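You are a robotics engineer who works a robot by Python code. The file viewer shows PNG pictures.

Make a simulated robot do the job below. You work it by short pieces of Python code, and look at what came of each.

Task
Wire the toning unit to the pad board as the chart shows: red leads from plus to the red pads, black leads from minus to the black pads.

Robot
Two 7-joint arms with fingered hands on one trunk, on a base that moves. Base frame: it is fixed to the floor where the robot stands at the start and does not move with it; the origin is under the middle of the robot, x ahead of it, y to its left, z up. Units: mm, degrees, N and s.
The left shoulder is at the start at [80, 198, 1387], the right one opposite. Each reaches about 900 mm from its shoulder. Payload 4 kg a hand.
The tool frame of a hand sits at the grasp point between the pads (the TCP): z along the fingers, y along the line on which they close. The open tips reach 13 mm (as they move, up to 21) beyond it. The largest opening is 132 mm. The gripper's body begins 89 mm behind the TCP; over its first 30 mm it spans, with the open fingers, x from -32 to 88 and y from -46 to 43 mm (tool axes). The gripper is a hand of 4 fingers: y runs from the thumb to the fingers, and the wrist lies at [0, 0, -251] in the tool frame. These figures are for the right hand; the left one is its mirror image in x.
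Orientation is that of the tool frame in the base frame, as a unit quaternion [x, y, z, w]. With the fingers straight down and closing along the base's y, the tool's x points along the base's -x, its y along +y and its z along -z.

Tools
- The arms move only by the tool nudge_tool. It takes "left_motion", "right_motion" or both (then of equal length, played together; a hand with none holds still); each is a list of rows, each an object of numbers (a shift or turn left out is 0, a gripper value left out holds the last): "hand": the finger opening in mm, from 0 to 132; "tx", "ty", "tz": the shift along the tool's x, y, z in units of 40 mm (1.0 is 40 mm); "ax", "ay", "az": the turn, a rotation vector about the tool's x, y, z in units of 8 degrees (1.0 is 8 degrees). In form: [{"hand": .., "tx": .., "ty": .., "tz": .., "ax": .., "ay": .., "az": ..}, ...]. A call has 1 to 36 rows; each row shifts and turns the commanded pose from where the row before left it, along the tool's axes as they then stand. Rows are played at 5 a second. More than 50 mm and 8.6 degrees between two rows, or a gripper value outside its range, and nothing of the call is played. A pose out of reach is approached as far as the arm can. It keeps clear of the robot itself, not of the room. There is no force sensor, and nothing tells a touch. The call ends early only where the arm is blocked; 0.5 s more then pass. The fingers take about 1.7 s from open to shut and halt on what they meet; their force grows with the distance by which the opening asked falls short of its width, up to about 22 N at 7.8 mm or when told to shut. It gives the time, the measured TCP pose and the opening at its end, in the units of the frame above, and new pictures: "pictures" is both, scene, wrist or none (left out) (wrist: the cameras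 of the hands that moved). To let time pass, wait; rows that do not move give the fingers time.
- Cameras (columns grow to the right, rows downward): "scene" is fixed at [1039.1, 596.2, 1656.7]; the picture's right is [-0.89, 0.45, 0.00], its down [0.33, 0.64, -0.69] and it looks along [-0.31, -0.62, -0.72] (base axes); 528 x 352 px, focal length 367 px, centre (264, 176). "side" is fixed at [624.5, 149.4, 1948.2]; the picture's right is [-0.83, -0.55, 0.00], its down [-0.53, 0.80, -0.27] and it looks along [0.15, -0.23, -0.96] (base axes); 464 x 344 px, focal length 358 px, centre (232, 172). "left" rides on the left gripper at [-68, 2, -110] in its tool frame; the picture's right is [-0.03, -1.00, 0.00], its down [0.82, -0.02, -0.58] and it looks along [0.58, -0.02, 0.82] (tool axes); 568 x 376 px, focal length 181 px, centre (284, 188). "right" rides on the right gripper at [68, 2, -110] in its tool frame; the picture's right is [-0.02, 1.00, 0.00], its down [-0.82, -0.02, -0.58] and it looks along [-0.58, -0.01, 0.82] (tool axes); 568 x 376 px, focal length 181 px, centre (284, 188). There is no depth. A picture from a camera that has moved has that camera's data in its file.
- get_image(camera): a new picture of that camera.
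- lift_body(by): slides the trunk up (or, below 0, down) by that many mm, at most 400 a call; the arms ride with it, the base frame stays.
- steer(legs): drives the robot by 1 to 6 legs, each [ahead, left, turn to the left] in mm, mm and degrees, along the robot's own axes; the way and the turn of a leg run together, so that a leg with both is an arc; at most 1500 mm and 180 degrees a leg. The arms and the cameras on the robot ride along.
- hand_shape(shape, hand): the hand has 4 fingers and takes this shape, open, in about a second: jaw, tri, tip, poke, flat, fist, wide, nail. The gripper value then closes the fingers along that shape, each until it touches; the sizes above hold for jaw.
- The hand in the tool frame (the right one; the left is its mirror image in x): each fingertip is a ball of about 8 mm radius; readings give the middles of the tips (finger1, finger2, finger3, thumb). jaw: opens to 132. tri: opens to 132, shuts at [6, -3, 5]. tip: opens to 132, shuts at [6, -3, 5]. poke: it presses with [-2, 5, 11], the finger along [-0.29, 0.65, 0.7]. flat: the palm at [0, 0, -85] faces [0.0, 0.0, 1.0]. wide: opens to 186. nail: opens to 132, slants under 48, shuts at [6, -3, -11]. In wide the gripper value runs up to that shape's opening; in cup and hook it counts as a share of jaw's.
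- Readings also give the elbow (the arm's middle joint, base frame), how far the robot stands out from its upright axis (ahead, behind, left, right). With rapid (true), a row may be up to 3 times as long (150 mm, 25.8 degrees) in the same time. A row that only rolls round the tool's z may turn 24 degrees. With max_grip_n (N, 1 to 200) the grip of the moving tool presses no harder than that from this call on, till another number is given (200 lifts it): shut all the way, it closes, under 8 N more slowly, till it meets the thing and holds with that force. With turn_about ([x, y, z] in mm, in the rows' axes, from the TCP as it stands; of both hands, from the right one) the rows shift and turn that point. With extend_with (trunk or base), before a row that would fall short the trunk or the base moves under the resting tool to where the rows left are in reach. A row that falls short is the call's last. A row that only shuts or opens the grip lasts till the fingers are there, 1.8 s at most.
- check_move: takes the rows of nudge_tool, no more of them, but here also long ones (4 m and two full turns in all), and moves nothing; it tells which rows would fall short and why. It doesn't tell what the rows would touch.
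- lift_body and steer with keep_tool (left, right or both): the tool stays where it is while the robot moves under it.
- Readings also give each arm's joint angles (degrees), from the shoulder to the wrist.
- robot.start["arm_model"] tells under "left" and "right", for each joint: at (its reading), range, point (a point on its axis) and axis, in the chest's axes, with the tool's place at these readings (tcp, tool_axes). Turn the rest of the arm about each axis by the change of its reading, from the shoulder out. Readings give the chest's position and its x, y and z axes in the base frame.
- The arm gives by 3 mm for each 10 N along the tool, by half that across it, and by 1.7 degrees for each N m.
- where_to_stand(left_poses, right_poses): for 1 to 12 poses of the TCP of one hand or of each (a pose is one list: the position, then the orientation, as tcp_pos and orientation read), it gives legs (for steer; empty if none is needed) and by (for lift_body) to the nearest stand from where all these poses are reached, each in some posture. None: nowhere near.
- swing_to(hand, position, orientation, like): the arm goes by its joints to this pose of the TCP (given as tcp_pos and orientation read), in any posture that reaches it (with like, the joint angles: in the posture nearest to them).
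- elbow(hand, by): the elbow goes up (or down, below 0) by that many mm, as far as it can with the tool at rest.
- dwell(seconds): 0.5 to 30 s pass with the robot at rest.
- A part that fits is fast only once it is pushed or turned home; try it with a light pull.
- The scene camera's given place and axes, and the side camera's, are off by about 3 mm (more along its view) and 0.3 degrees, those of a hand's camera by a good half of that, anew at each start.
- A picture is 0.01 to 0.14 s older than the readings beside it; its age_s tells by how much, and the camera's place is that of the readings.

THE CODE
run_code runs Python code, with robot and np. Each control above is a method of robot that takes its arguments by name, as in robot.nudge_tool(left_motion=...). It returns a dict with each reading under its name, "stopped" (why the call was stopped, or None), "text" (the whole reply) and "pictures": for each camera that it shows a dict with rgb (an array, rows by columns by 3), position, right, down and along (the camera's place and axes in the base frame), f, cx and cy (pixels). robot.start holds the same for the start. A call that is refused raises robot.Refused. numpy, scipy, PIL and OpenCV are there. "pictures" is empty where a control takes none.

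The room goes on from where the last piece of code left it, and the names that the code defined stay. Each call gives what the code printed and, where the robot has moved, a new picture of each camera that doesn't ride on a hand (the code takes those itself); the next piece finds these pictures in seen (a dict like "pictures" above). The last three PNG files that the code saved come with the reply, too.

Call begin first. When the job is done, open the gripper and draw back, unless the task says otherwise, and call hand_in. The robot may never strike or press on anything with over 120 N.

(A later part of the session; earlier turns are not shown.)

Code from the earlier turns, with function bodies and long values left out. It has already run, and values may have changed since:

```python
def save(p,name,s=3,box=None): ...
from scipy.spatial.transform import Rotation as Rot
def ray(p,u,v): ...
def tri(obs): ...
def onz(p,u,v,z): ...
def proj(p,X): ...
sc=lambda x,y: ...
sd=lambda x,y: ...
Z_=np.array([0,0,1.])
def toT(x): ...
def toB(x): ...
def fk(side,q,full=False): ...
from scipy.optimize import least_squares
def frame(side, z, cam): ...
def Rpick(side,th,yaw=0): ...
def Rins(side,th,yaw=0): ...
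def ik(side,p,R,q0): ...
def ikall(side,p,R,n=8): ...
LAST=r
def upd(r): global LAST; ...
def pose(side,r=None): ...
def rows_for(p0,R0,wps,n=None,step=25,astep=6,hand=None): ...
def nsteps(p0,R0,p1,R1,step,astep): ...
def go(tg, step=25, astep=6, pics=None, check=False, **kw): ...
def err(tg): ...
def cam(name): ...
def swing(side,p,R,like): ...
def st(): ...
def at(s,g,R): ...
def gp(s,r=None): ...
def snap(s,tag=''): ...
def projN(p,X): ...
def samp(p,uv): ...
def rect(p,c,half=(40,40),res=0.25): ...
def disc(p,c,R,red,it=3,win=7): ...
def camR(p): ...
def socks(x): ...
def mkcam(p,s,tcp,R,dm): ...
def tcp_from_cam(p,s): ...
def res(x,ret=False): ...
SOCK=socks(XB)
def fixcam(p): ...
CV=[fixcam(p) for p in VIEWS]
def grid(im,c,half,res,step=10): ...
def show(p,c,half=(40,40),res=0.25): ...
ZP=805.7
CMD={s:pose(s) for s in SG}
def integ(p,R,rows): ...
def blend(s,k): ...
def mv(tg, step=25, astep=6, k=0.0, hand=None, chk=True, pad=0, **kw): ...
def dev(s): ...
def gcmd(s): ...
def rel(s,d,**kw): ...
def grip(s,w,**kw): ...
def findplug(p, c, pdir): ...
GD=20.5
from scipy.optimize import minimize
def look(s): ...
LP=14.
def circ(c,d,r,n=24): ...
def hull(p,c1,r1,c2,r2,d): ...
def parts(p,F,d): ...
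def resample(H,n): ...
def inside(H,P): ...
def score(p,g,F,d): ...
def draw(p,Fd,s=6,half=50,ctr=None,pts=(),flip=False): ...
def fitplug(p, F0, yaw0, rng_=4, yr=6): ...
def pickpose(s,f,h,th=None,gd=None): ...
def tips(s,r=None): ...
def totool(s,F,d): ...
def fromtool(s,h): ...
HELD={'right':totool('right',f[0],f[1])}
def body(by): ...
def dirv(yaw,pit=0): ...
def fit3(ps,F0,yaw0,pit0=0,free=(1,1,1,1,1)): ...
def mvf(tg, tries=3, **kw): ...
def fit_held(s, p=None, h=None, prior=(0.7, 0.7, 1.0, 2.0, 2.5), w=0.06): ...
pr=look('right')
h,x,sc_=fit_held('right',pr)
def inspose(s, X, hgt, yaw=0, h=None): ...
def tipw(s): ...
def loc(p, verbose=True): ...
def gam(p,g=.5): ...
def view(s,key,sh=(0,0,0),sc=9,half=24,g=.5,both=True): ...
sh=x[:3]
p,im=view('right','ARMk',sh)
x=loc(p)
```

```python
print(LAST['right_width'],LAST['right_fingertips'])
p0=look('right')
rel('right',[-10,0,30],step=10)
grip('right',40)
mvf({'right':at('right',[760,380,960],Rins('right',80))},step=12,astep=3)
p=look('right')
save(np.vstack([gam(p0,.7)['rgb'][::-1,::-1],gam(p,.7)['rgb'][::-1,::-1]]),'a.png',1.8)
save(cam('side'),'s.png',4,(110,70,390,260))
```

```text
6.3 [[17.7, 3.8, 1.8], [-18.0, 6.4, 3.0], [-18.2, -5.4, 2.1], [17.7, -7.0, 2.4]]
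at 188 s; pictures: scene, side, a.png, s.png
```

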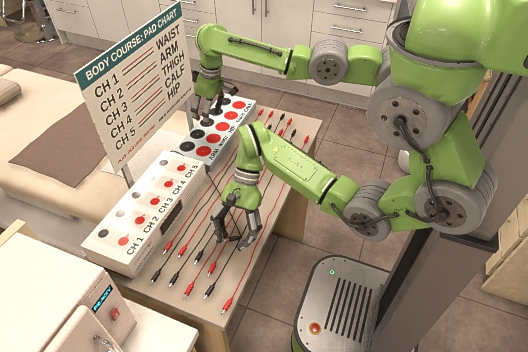

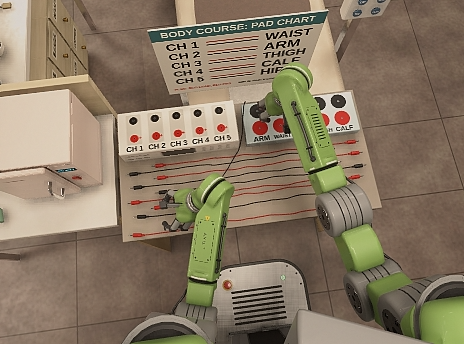

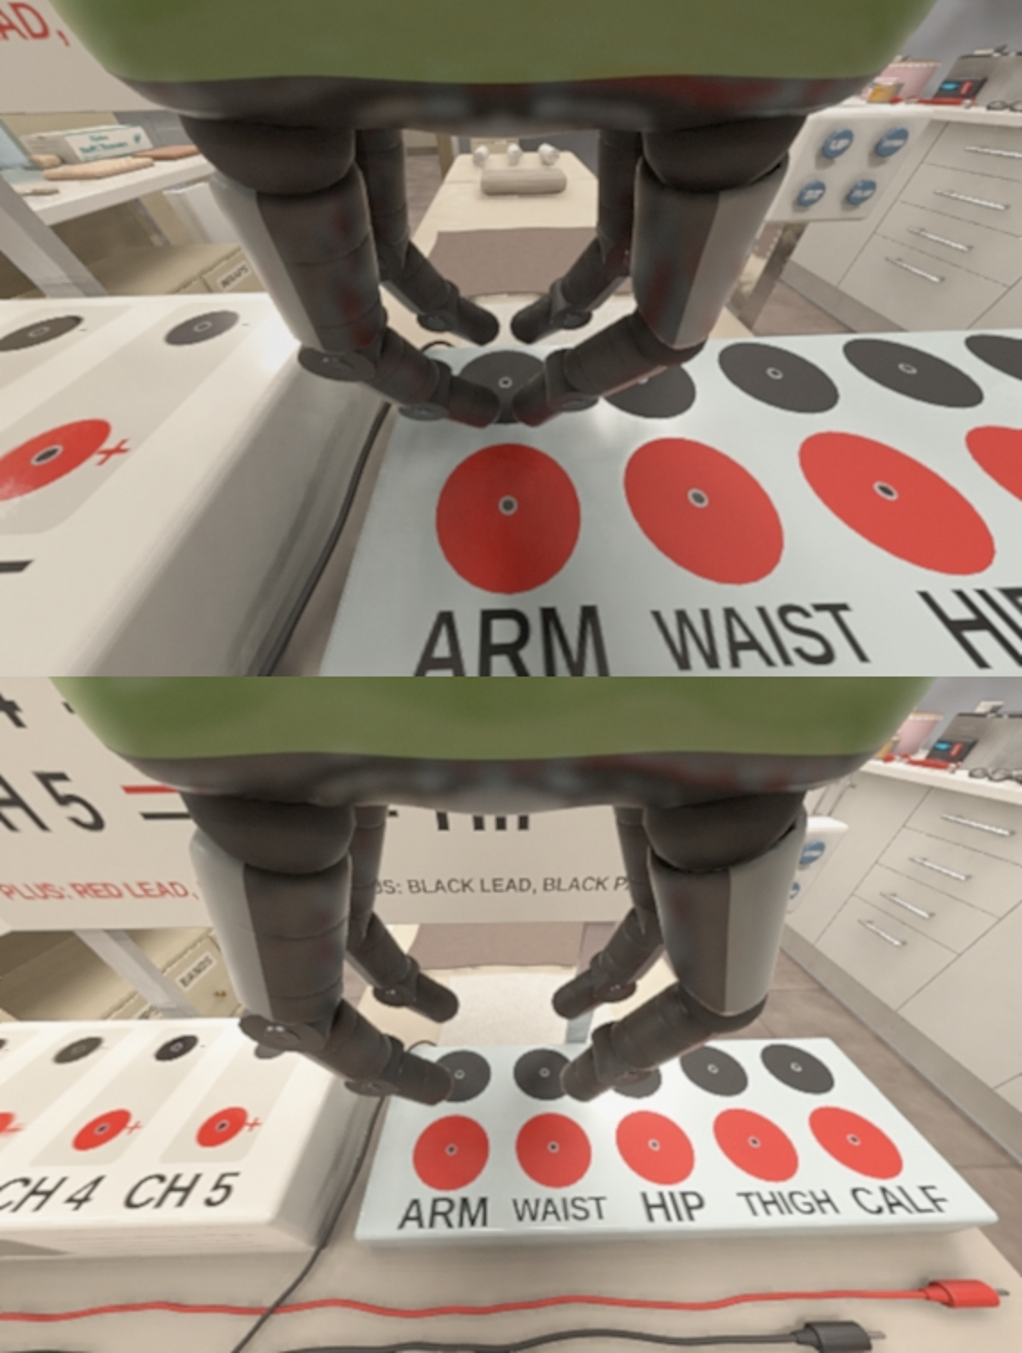

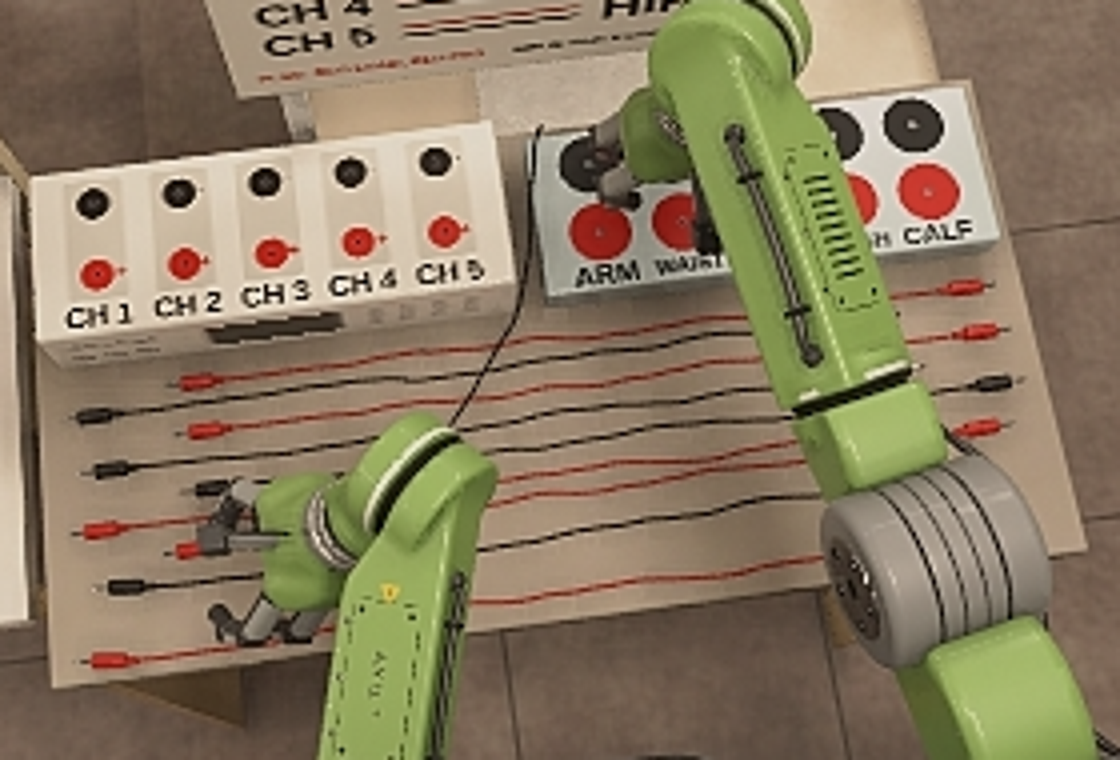

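```python
mvf({'right':at('right',[620,220,940],Rins('right',80))},step=20,astep=4)
grip('right',24)
mvf({'right':at('right',[484,115,860],Rpick('right',70))},step=20,astep=4,k=.4)
mvf({'right':at('right',[484,115,818],Rpick('right',70))},step=8,k=.4)
p=look('right');print(dev('right'),p['tcpc']-CMD['right'][0])
f8=fitplug(p,[513,172],-90,4,6);f10=fitplug(p,[461,186],-90,4,6);print(f8,f10)
save(p,'r.png',2)
mv({'right':at('right',[484,115,811],Rpick('right',70))},step=3)
pb=look('right')
def flow(p0,p1,box):
    # vertical shift of the camera that best explains p1 from p0 on a patch of the table
    c,h=box;A=rect(p0,c,h,.5)[...,1].astype(float)
    def e(dz):
        q=dict(p1);q['position']=p0['position']+dz;B=rect(q,c,h,.5)[...,1].astype(float)
        a=(A-A.mean())/A.std();b=(B-B.mean())/B.std();return np.mean((a-b)**2)
    r=minimize(lambda x:e(np.array([x[0],0,x[1]])),[0,(p1['position']-p0['position'])[2]],method='Nelder-Mead',options=dict(xatol=.02,fatol=1e-5,initial_simplex=np.array([[0,0],[.5,0],[0,.5]])+[0,(p1['position']-p0['position'])[2]]))
    return r.x
box=(np.array([461,180,ZP]),(10,22))
for z in np.arange(810.5,804.9,-.5):
    mv({'right':at('right',[484,115,z],Rpick('right',70))});p=look('right')
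    print(z,dev('right')[:3],811+flow(pb,p,box)[1].round(2))
mv({'right':at('right',[484,115,815],Rpick('right',70))},step=4)
```

```text
[-0.03 -0.23 -0.73  0.03 -0.05 -0.05] [-0.32 -0.92 -0.89]
(array([512.87, 171.98, 805.7 ]), array([ 0.01, -1.  ,  0.  ]), np.float64(-89.27676965762784), np.float64(1.5861555857420364)) (array([465.55, 173.51, 805.7 ]), array([-0.02, -1.  ,  0.  ]), np.float64(-90.92708035249987), np.float64(0.740254449017542))
810.5 [ 1.03  0.4  -1.22] 810.8
810.0 [ 1.1   0.34 -0.62] 810.76
809.5 [ 0.99 -0.1  -0.72] 811.39
809.0 [-0.49  0.79 -0.42] 810.38
808.5 [-0.49  0.79  0.08] 810.33
808.0 [-0.59  1.14  0.38] 810.98
807.5 [-0.59  1.14  0.88] 810.61
807.0 [-0.43  1.01  1.38] 810.49
806.5 [-0.46  1.43  1.88] 809.9
806.0 [-0.25  1.38  1.68] 809.71
805.5 [0.33 1.27 2.08] 808.56
805.0 [0.67 1.37 4.18] 810.23
at 206 s; pictures: scene, side, r.png
```

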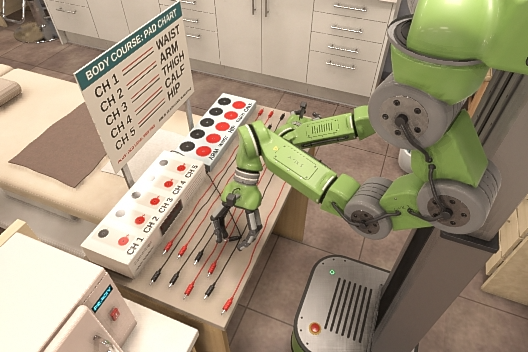

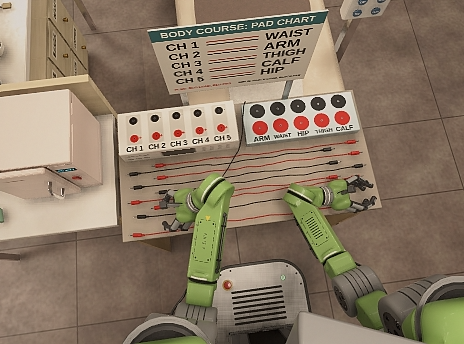

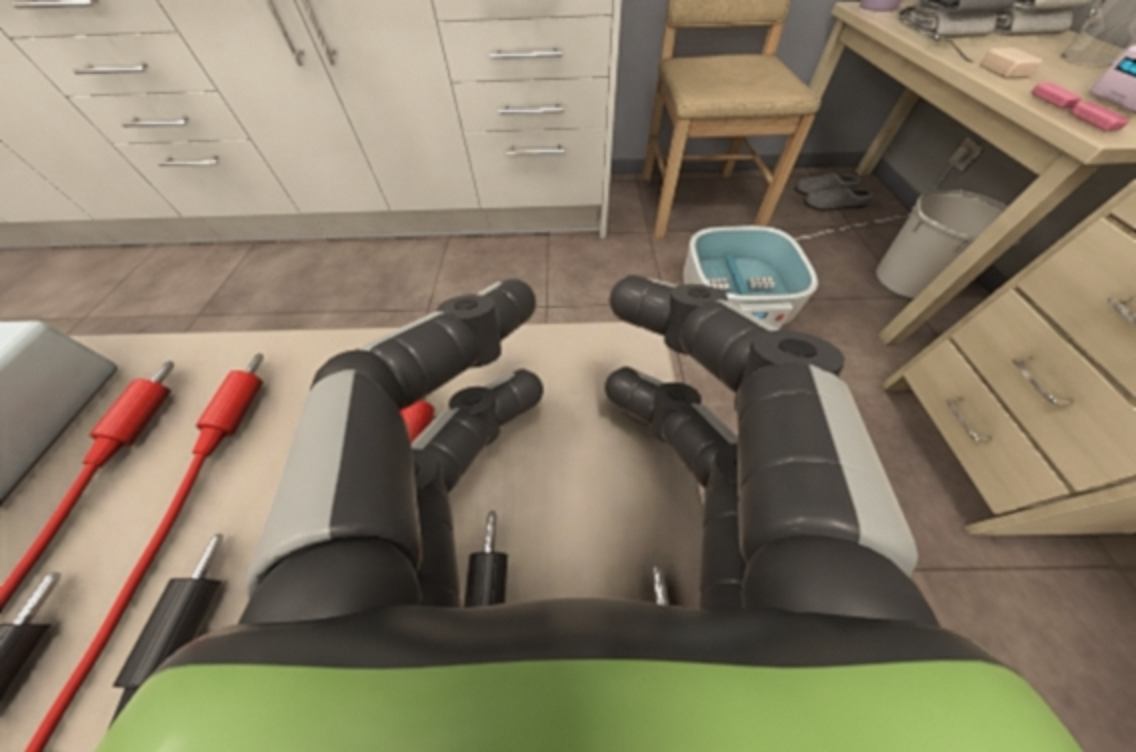

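```python
f=fit3([CV[i] for i in (5,15,21,17,19)],[670,101,805.7],-90,free=(1,1,1,1,0));print(f)
f2=fit3([CV[i] for i in (14,16,20)],[673,782,805.7],90,free=(1,1,1,1,0));print(f2)
save(np.hstack([draw(CV[i],[f[:2]],4,35) for i in (5,15,21,17,19)]),'a.png',1)
mvf({'right':at('right',[500,115,870],Rpick('right',70))},step=15)
mvf({'right':at('right',[755,130,870],Rpick('right',70,15))},step=20,k=.4)
mvf({'right':at('right',[755,130,846],Rpick('right',70,15))},step=6,k=.4)
for z in np.arange(845,838.9,-1.):
    mv({'right':at('right',[755,130,z],Rpick('right',70,15))});p=look('right')
    x=loc(p,False)
    print(z,dev('right')[:3],None if x is None else x, 'tips z',tips('right')[1:3,2])
save(p,'r.png',2)
mv({'right':at('right',[755,130,870],Rpick('right',70,15))},step=6)
```

```text
(array([670.06, 103.36, 805.72]), array([-0., -1.,  0.]), np.float64(-90.23238095071947), np.float64(2.6175095415593583), np.float64(0.0))
(array([672.98, 781.73, 805.75]), array([-0.,  1.,  0.]), np.float64(90.07275888509855), np.float64(2.6533764826839903), np.float64(0.0))
845.0 [1.38 0.1  0.08] None tips z [844.47 845.68]
844.0 [-0.29 -0.44  0.58] None tips z [843.47 844.68]
843.0 [ 1.47 -1.17 -0.82] None tips z [842.47 843.68]
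842.0 [ 1.22 -0.69 -0.22] None tips z [841.47 842.68]
841.0 [ 1.22 -0.69  0.68] None tips z [840.47 841.68]
840.0 [ 0.12 -1.19  1.58] None tips z [839.47 840.68]
839.0 [-0.23 -1.29  2.48] None tips z [838.47 839.68]
at 217 s; pictures: scene, side, a.png, r.png
```

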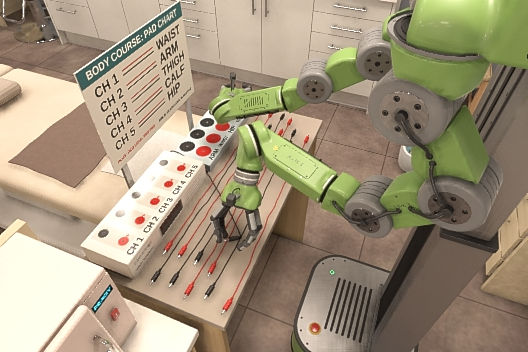

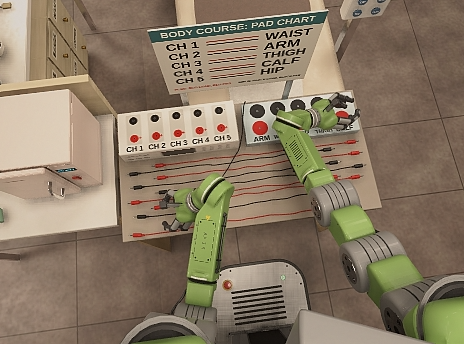

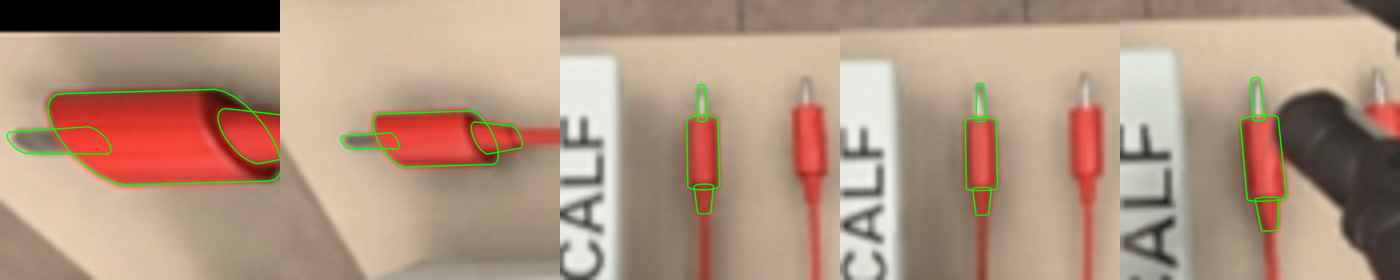

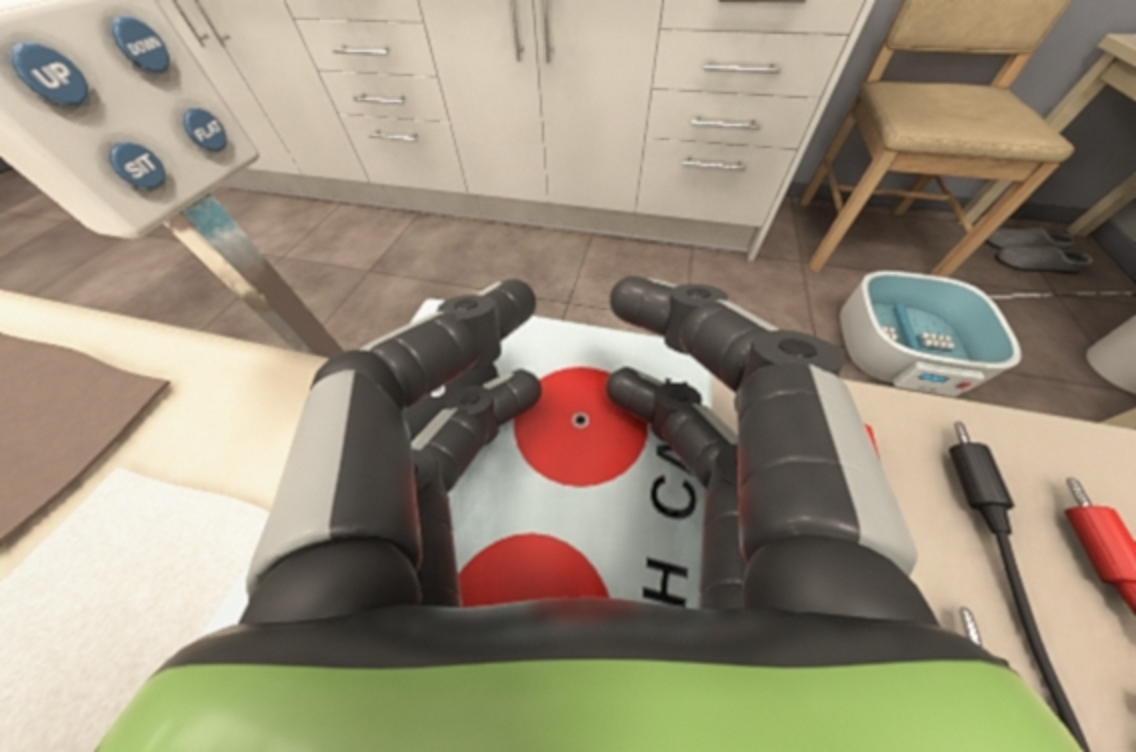

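```python
mvf({'right':at('right',[600,130,930],Rpick('right',40))},step=20,k=.3)
mvf({'left':at('left',[520,680,850],Rpick('left',35))},step=15,k=.3)
pa=look('left')
save(show(pa,[520,660,809],(70,90),.25),'b.png',1)
```

```text
at 221 s; pictures: scene, side, b.png
```

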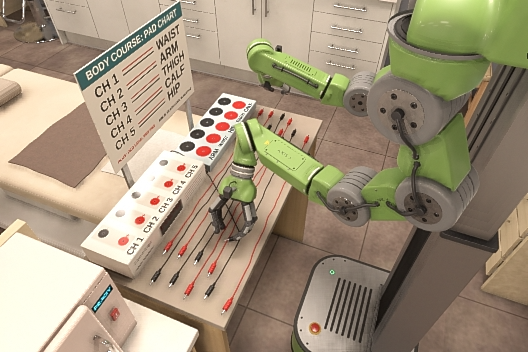

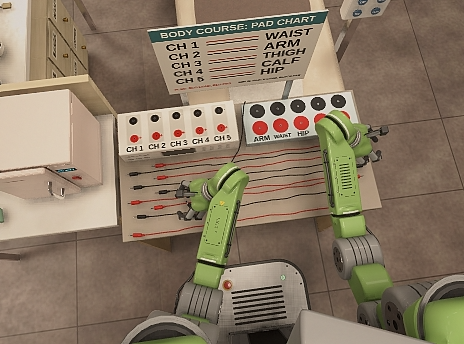

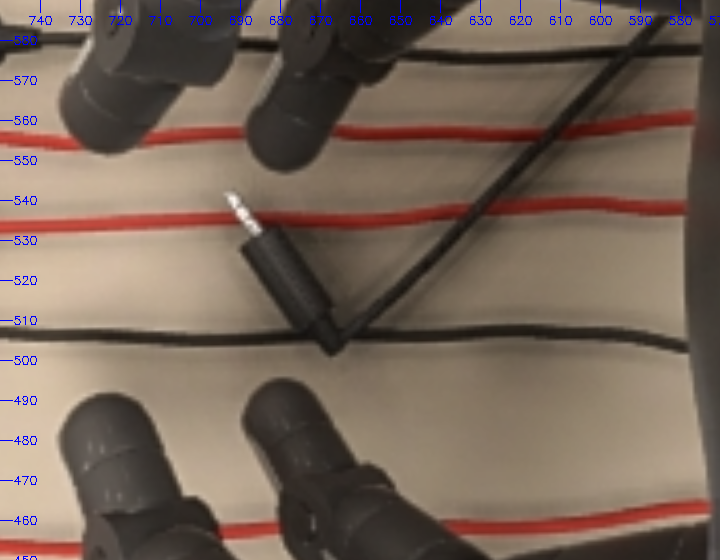

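```python
fa=fitplug(pa,[532,687],33,4,6);print(fa)
grip('left',22)
tg={'left':pickpose('left',fa,40)}
q,e=ik('left',tg['left'][0]-toT(LAST['chest position']),tg['left'][1],np.array(LAST['left_joint angles']));print(q,e)
mvf(tg,step=12,astep=3,k=.3)
mvf({'left':pickpose('left',fa,13)},step=6,k=.3);st()
p=look('left');fl=fitplug(p,fa[0],fa[2],3,3);print(fl,dev('left'))
save(draw(p,[fl[:2]],6,70,pts=tips('left')),'a.png',1)
```

```text
(array([531.68, 685.88, 805.7 ]), array([0.82, 0.57, 0.  ]), np.float64(34.94943925144058), np.float64(2.7080475666687596))
[ -44.44  -52.38   54.45   69.92  -47.6   -88.46 -140.24] 0.0013724762880372786
left [516.28 675.61 840.3 ] z [0.77, 0.54, -0.34] w 22.8 q [-44.4, -46.1, 45.8, 69.9, -48.7, -87.6, -138.0] elb [ 125.83  730.67 1068.9 ]
right [599.24 118.67 944.5 ] z [-0.0, -0.65, -0.76] w 24.9 q [-0.8, -10.4, 52.4, 64.6, 5.1, -129.4, -143.4] elb [ 293.69  276.43 1083.3 ]
chest [ 108.25  473.27 1349.3 ] t 228.7
(array([533.3 , 684.19, 805.7 ]), array([0.83, 0.56, 0.  ]), np.float64(33.79923673027193), np.float64(4.013752919528889)) [ 0.15  0.45  0.47  0.02 -0.11 -0.03]
at 229 s; pictures: scene, side, a.png
```

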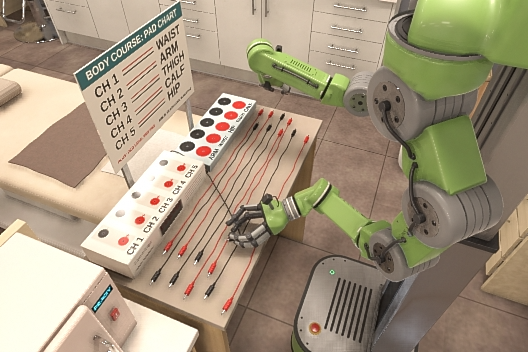

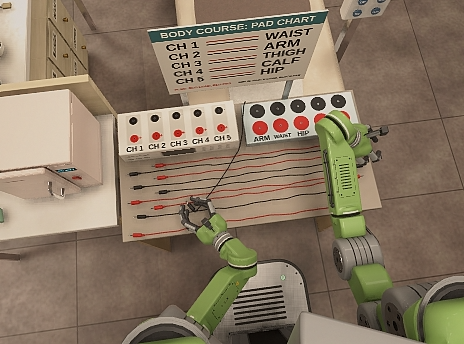

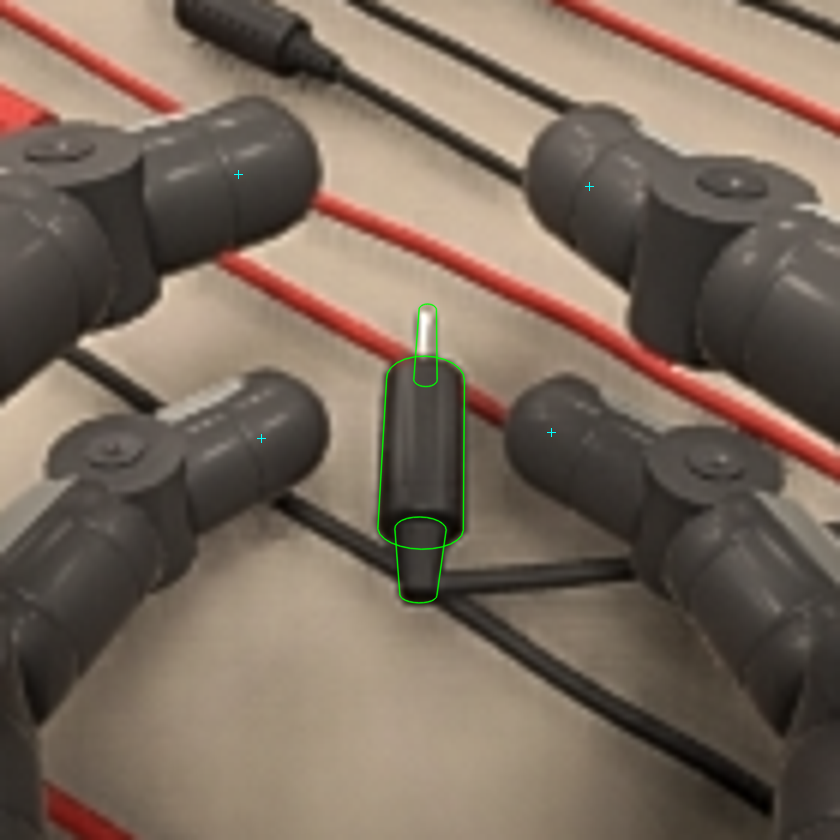

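```python
grip('left',19)
mvf({'left':pickpose('left',fl,13,th=40,gd=15)},step=8,astep=3,k=.4)
p=look('left');fl=fitplug(p,fl[0],fl[2],3,3);print(fl,dev('left'))
mv({'left':pickpose('left',fl,4,th=40,gd=15)},step=3);print(dev('left'))
p=look('left');fl=fitplug(p,fl[0],fl[2],2,3);print(fl)
mv({'left':pickpose('left',fl,0,th=40,gd=15)},step=2);print(dev('left'))
p=look('left');fl=fitplug(p,fl[0],fl[2],2,3);print(fl)
ims=[draw(p,[fl[:2]],4,50,pts=tips('left'))]
r=grip('left',0,max_grip_n=4);print(r['left_width'],r['left_fingertips'],dev('left'))
HELD['left']=totool('left',fl[0],fl[1])
ims.append(draw(look('left'),[fl[:2]],4,50))
r=rel('left',[0,0,10],step=4);print(r['left_width'],r['left_fingertips'],dev('left'))
ims.append(draw(look('left'),[fromtool('left',HELD['left'])],4,50))
save(np.hstack(ims),'a.png',1)
```

```text
(array([531.85, 685.4 , 805.7 ]), array([0.82, 0.57, 0.  ]), np.float64(34.44293636970815), np.float64(3.1960515237659806)) [-1.42 -1.76 -0.36  1.32 -1.95  0.28]
[ 0.09 -2.62 -0.4   1.55 -2.47  0.44]
(array([531.18, 685.71, 805.7 ]), array([0.82, 0.57, 0.  ]), np.float64(34.45073733677689), np.float64(3.080038577715585))
[-1.38 -0.81  3.1   1.3  -2.07  0.22]
(array([531.69, 685.56, 805.7 ]), array([0.81, 0.58, 0.  ]), np.float64(35.74913618871591), np.float64(3.098301562098416))
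0.2 [[-18.5, 8.1, 5.3], [17.7, 12.5, 5.4], [18.5, -12.4, 5.4], [-18.1, -4.8, 5.7]] [-1.46 -0.6   3.3   1.43 -1.95  0.4 ]
0.2 [[-18.5, 8.1, 5.3], [17.6, 12.0, 4.0], [18.0, -11.1, 4.8], [-18.2, -3.6, 4.9]] [-1.67 -2.67  0.7   1.22 -2.14  0.18]
at 237 s; pictures: scene, side, a.png
```

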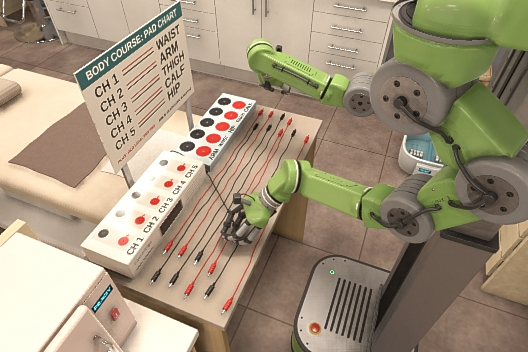

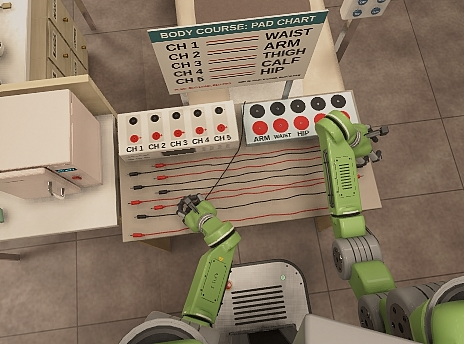

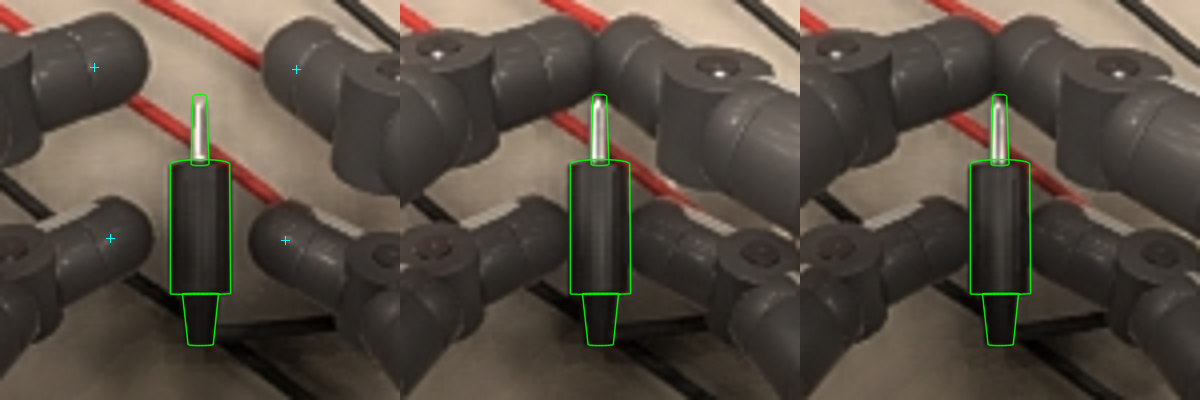

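```python
def held_img(s,sc=4): return draw(gam(look(s),.7),[fromtool(s,HELD[s])],sc,50)
def plugpose(s,F,R): return (np.array(F,float)-R@HELD[s][0],R)
rel('left',[0,0,20],step=10)
mvf({'left':plugpose('left',[490,730,840],Rpick('left',40))},step=10,astep=4,k=.5)
ims=[held_img('left')];print(LAST['t'],LAST['left_width'],LAST['left_fingertips'],dev('left'))
mvf({'left':plugpose('left',[482,800,825],Rpick('left',40))},step=10,astep=4,k=.5)
ims.append(held_img('left'));print(LAST['t'],LAST['left_width'],LAST['left_fingertips'],dev('left'))
save(np.hstack(ims),'a.png',1);save(look('left'),'l.png',2)
```

```text
241.3 0.2 [[-18.5, 8.1, 5.3], [17.6, 12.0, 4.0], [17.9, -11.8, 5.4], [-18.2, -3.6, 4.9]] [-1.37 -1.35  0.35  0.7  -1.08  0.15]
243.5 0.2 [[-18.5, 8.1, 5.3], [17.6, 12.0, 4.0], [17.9, -11.8, 5.4], [-18.2, -3.6, 4.9]] [-0.28 -1.36  0.45  0.34 -0.5   0.19]
at 244 s; pictures: scene, side, a.png, l.png
```

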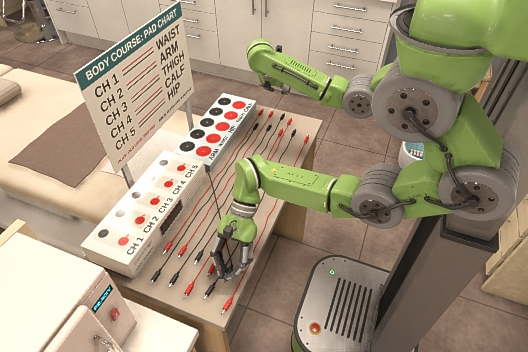

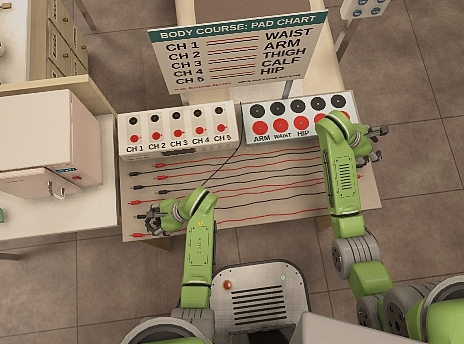

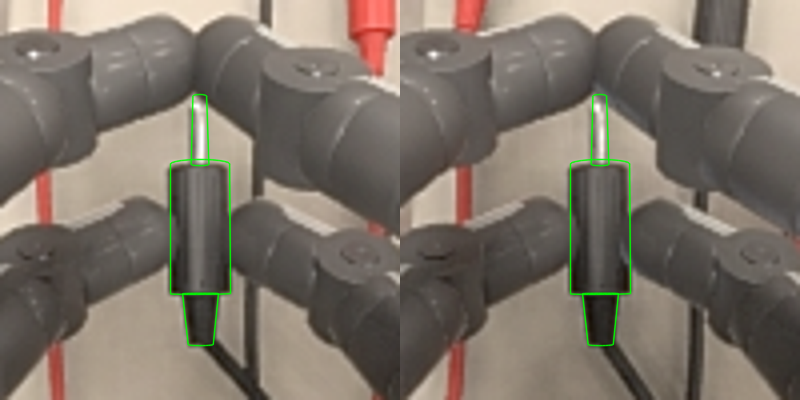

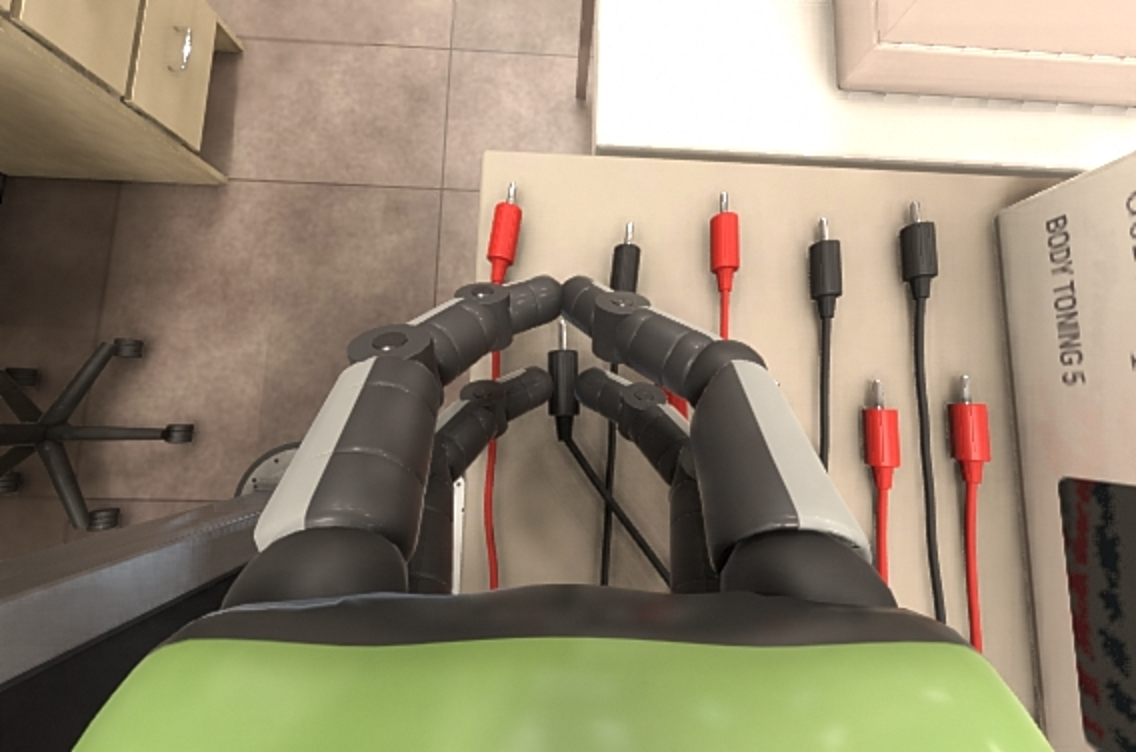

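```python
mv({'left':plugpose('left',[480,780,810],Rpick('left',40))},step=6)
ims=[]
for i in range(8):
    ims.append(draw(gam(look('left'),.7),[],5,30,ctr=np.array([282,188])));print(LAST['t'],LAST['left_width'],LAST['left_fingertips'])
    upd(robot.dwell(seconds=5))
save(np.vstack([np.hstack(ims[:4]),np.hstack(ims[4:])]),'a.png',1)
```

```text
245.2 0.2 [[-18.5, 8.1, 5.3], [17.6, 12.0, 4.0], [17.0, -10.8, 4.7], [-18.2, -3.6, 4.9]]
250.4 0.2 [[-18.5, 8.1, 5.3], [17.6, 12.0, 4.0], [17.0, -10.8, 4.7], [-18.2, -3.6, 4.9]]
255.4 0.2 [[-18.5, 8.1, 5.3], [17.6, 12.0, 4.0], [17.0, -10.8, 4.7], [-18.2, -3.6, 4.9]]
260.4 0.2 [[-18.5, 8.1, 5.3], [17.6, 12.0, 4.0], [17.0, -10.8, 4.7], [-18.2, -3.6, 4.9]]
265.4 0.2 [[-18.5, 8.1, 5.3], [17.6, 12.0, 4.0], [17.0, -10.8, 4.7], [-18.2, -3.6, 4.9]]
270.4 0.2 [[-18.5, 8.1, 5.3], [17.6, 12.0, 4.0], [17.0, -10.8, 4.7], [-18.2, -3.6, 4.9]]
275.4 0.2 [[-18.5, 8.1, 5.3], [17.6, 12.0, 4.0], [17.0, -10.8, 4.7], [-18.2, -3.6, 4.9]]
280.4 0.2 [[-18.5, 8.1, 5.3], [17.6, 12.0, 4.0], [17.0, -10.8, 4.7], [-18.2, -3.6, 4.9]]
at 285 s; pictures: scene, side, a.png
```

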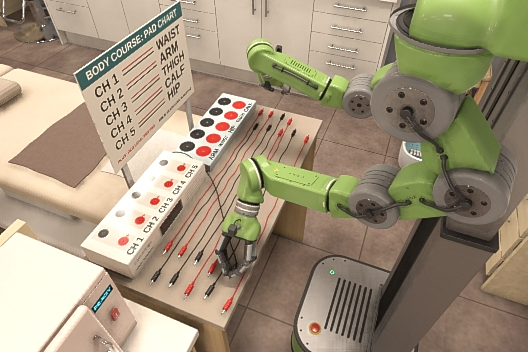

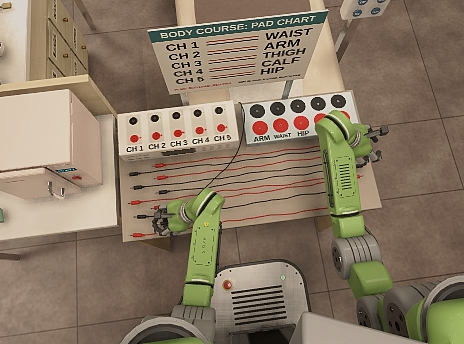

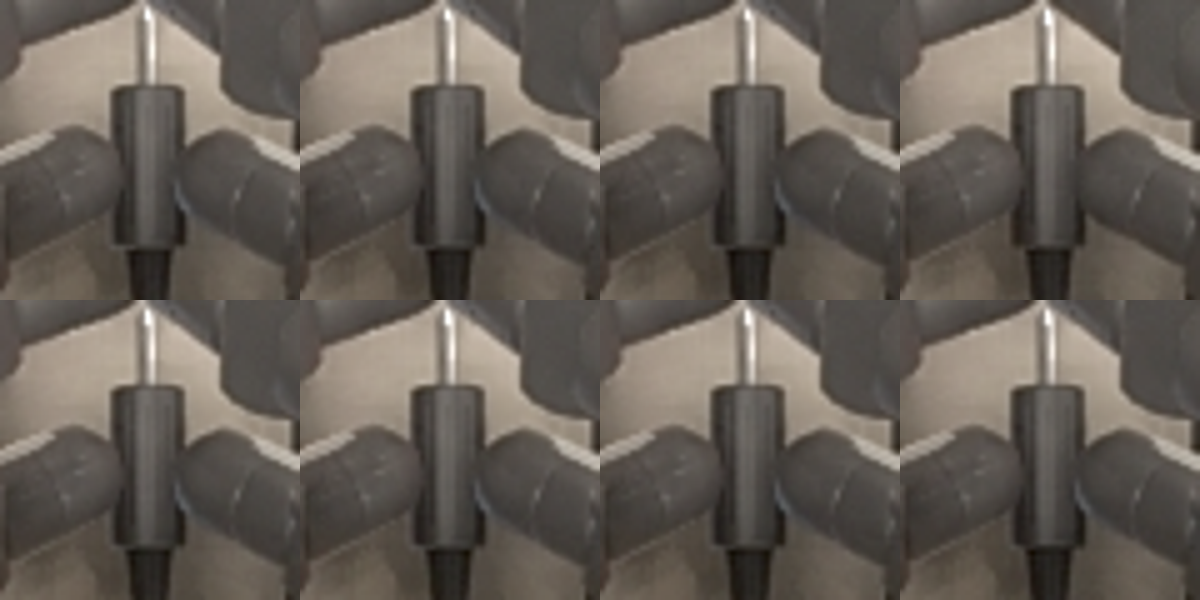

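```python
rel('left',[0,0,-2],step=2)
grip('left',24);rel('left',[0,0,25],step=8)
p=look('left');fl=fitplug(p,[480,780],90,5,9);print(fl)
i1=draw(p,[fl[:2]],5,60)
mvf({'left':at('left',[520,830,930],Rpick('left',35))},step=20,k=.3)
grip('right',40)
mvf({'right':at('right',[620,300,940],Rins('right',80))},step=20,astep=4,k=.3)
mvf({'right':at('right',[700,470,930],Rins('right',80))},step=20,astep=4,k=.3)
p1=look('right');loc(p1)
save(p1['rgb'][::-1,::-1],'r.png',2);save(i1,'a.png',1)
```

```text
(array([479.4 , 779.45, 805.7 ]), array([-0.03,  1.  ,  0.  ]), np.float64(91.58882959533707), np.float64(4.203280536453817))
  loc ['U3r', 'HIPr'] [ 1.37  0.57 -0.58  0.02 -0.03  0.08] res 0.01
at 300 s; pictures: scene, side, r.png, a.png
```

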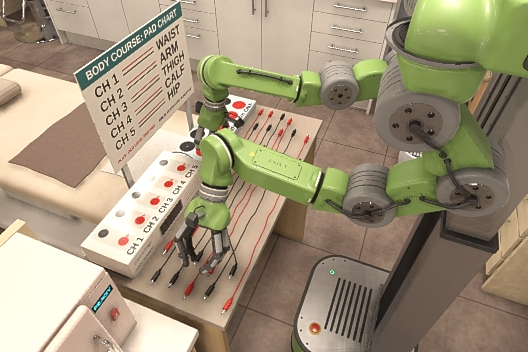

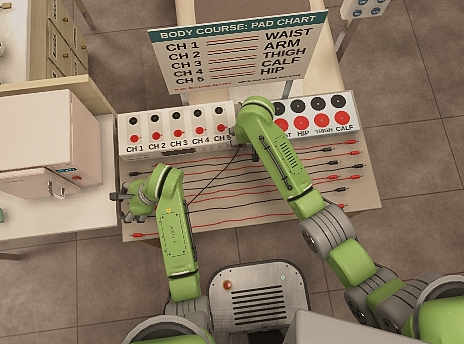

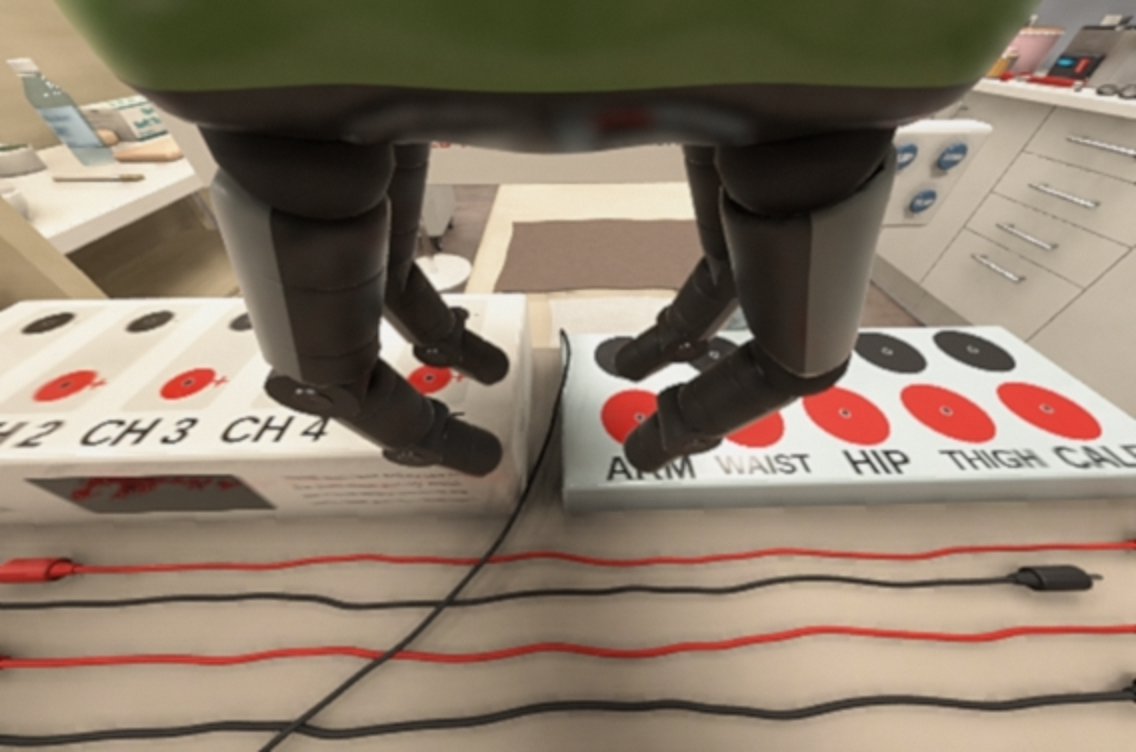

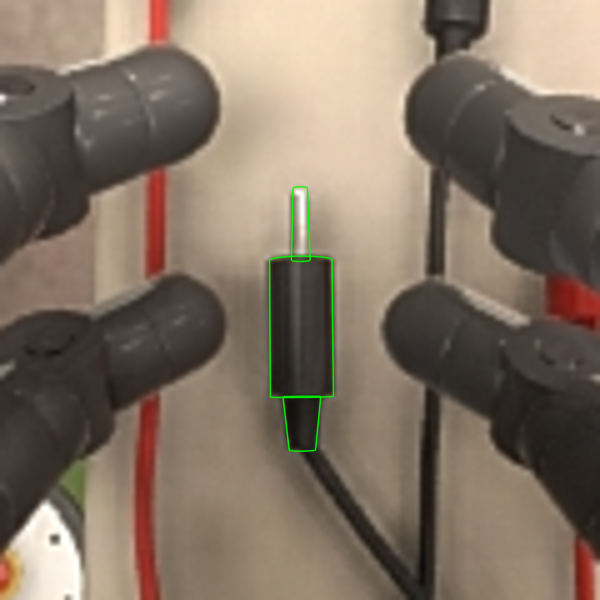

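```python
mvf({'right':at('right',[600,330,960],Rins('right',85,-30))},step=20,astep=4,k=.3)
grip('left',21)
mvf({'left':pickpose('left',fl,25,th=40,gd=14)},step=15,k=.4)
mv({'left':pickpose('left',fl,8,th=40,gd=14)},step=6,k=.4)
p=look('left');fl=fitplug(p,fl[0],fl[2],3,3);print(fl,dev('left'))
mv({'left':pickpose('left',fl,0,th=40,gd=14)},step=3);print(dev('left'))
p=look('left');fl=fitplug(p,fl[0],fl[2],2,3);print(fl)
r=grip('left',0,max_grip_n=4);print(r['left_width'],r['left_fingertips'],dev('left'))
HELD['left']=totool('left',fl[0],fl[1])
zoom=lambda s,sc=5:draw(gam(look(s),.7),[],sc,30,ctr=np.array([284,184]))
ims=[zoom('left')]
r=rel('left',[0,0,30],step=6);print(r['left_width'],r['left_fingertips'],dev('left'));ims.append(zoom('left'))
r=mvf({'left':at('left',[475,840,930],Rpick('left',0))},step=8,astep=3,k=.3);print(r['left_width'],r['left_fingertips'],dev('left'));ims.append(zoom('left'))
save(np.hstack(ims),'a.png',1)
pr=look('right');pl=look('left');ps=cam('scene');pd_=cam('side')
save(pr['rgb'][::-1,::-1],'r.png',2);save(ps,'s.png',4,(100,110,320,300))
```

```text
(array([479.57, 777.93, 805.7 ]), array([-0.03,  1.  ,  0.  ]), np.float64(91.51517071928782), np.float64(3.574270548913417)) [-0.01 -0.59 -0.   -0.02 -0.16  0.01]
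[-0.21  0.95  1.7   0.13 -0.44  0.02]
(array([479.31, 777.28, 805.7 ]), array([-0.04,  1.  ,  0.  ]), np.float64(92.16299637030109), np.float64(3.682191971747796))
0.0 [[-19.1, 6.6, 5.7], [18.3, 15.4, 4.9], [18.2, -8.1, 5.6], [-17.8, -5.2, 4.3]] [-0.57  0.08  3.4   0.01 -0.13  0.02]
0.0 [[-19.1, 6.6, 5.7], [17.8, 14.4, 4.8], [18.2, -8.1, 5.6], [-18.0, -5.2, 6.2]] [ 1.04  1.32  0.7   0.25 -0.1   0.03]
STOPPED: stopped in row 7 (left hand): the arm was blocked; the commanded pose is now the measured one
  stop at left [477.96 804.99 882.6 ] off line 0.4 q [4.6, -51.9, 82.7, 69.4, 14.7, -120.2, -146.5]
STOPPED: stopped in row 2 (left hand): the arm was blocked; the commanded pose is now the measured one
  stop at left [477.91 804.63 882.2 ] off line 0.1 q [4.5, -51.8, 82.7, 69.3, 14.8, -120.2, -146.4]
STOPPED: stopped in row 2 (left hand): the arm was blocked; the commanded pose is now the measured one
Traceback (most recent call last):
  File "code43", line 14, in <module>
    r=mvf({'left':at('left',[475,840,930],Rpick('left',0))},step=8,astep=3,k=.3);print(r['left_width'],r['left_fingertips'],dev('left'));ims.append(zoom('left'))
  File "code31", line 6, in mvf
    try: return mv(tg,**kw)
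                ~~^^^^^^^^^
  File "code14", line 25, in mv
    raise RuntimeError(r['text'])
RuntimeError: t: 315.2
left_tcp_pos: [920.7, 167.0, 882.6]
left_orientation: [-0.35, 0.909, 0.08, 0.212]
left_width: 0.0
left_shape: jaw
left_fingertips: [[-19.1, 6.6, 5.7], [17.8, 14.4, 4.8], [18.2, -8.1, 5.6], [-18.0, -5.2, 6.2]]
left_joint angles: [4.5, -51.8, 82.8, 69.2, 14.9, -120.4, -146.3]
left_elbow: [619.6, 309.5, 1091.8]
right_tcp_pos: [638.8, -217.1, 963.0]
right_orientation: [0.637, 0.77, -0.026, 0.033]
right_width: 40.5
right_shape: jaw
right_fingertips: [[18.1, 28.2, 4.9], [-17.4, 28.1, 5.5], [-18.2, -27.8, 4.8], [18.3, -28.4, 4.9]]
right_joint angles: [-11.2, -28.6, 93.7, 46.5, 49.0, -137.8, 2.6]
right_elbow: [400.9, -12.5, 1135.6]
left joints allow a turn about the tool's z of: [30.0, -320.0]
trunk travel left (down, up): [-730.0, 110.0]
robot x, y, heading: [427.2, 226.9, -49.1]
stands out: [530.0, 275.0, 362.0, 277.0]
chest position: [428.3, 229.3, 1321.1]
chest axes: [[0.6557, -0.755, -0.0013], [0.755, 0.6557, -0.0002], [0.001, -0.0009, 1.0]]
stopped in row 2 (left hand): the arm was blocked; the commanded pose is now the measured one
at 315 s; pictures: scene, side
```

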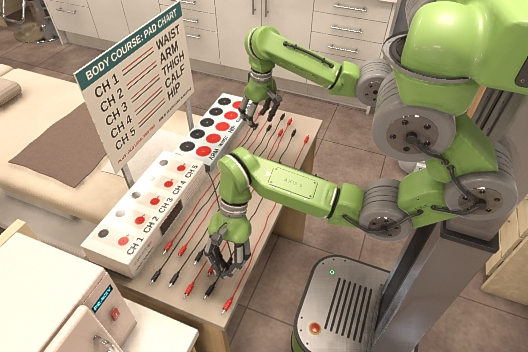

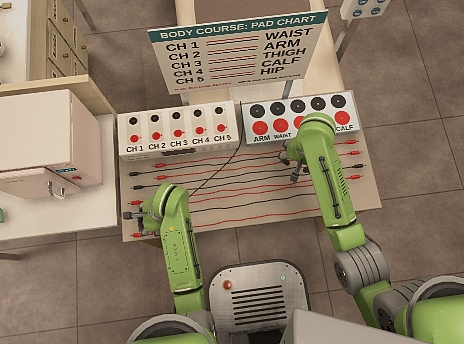

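```python
r=mv({'left':at('left',[490,785,865],Rpick('left',33))},step=8,astep=3,k=.3);print(r['left_width'],r['left_fingertips'],dev('left'));ims.append(zoom('left'))
save(np.hstack(ims),'a.png',1);st()
save(cam('scene'),'s.png',3,(100,0,528,352));save(look('left'),'l.png',2)
```

```text
0.0 [[-19.1, 6.6, 5.7], [17.8, 14.4, 4.8], [18.2, -8.1, 5.6], [-18.0, -5.2, 6.2]] [-0.48 -0.56  0.35  0.01  0.03  0.03]
left [489.32 796.57 879.5 ] z [-0.0, 0.54, -0.84] w 0.0 q [-2.1, -48.4, 80.5, 65.7, 8.0, -120.6, -141.2] elb [ 179.67  673.41 1085.2 ]
right [584.59 339.3  961.8 ] z [0.07, -0.04, -1.0] w 40.5 q [-11.2, -28.6, 93.7, 46.5, 49.0, -137.8, 2.6] elb [ 272.45  294.36 1135.6 ]
chest [ 108.08  473.69 1321.1 ] t 317.5
at 317 s; pictures: scene, side, a.png, s.png, l.png
```

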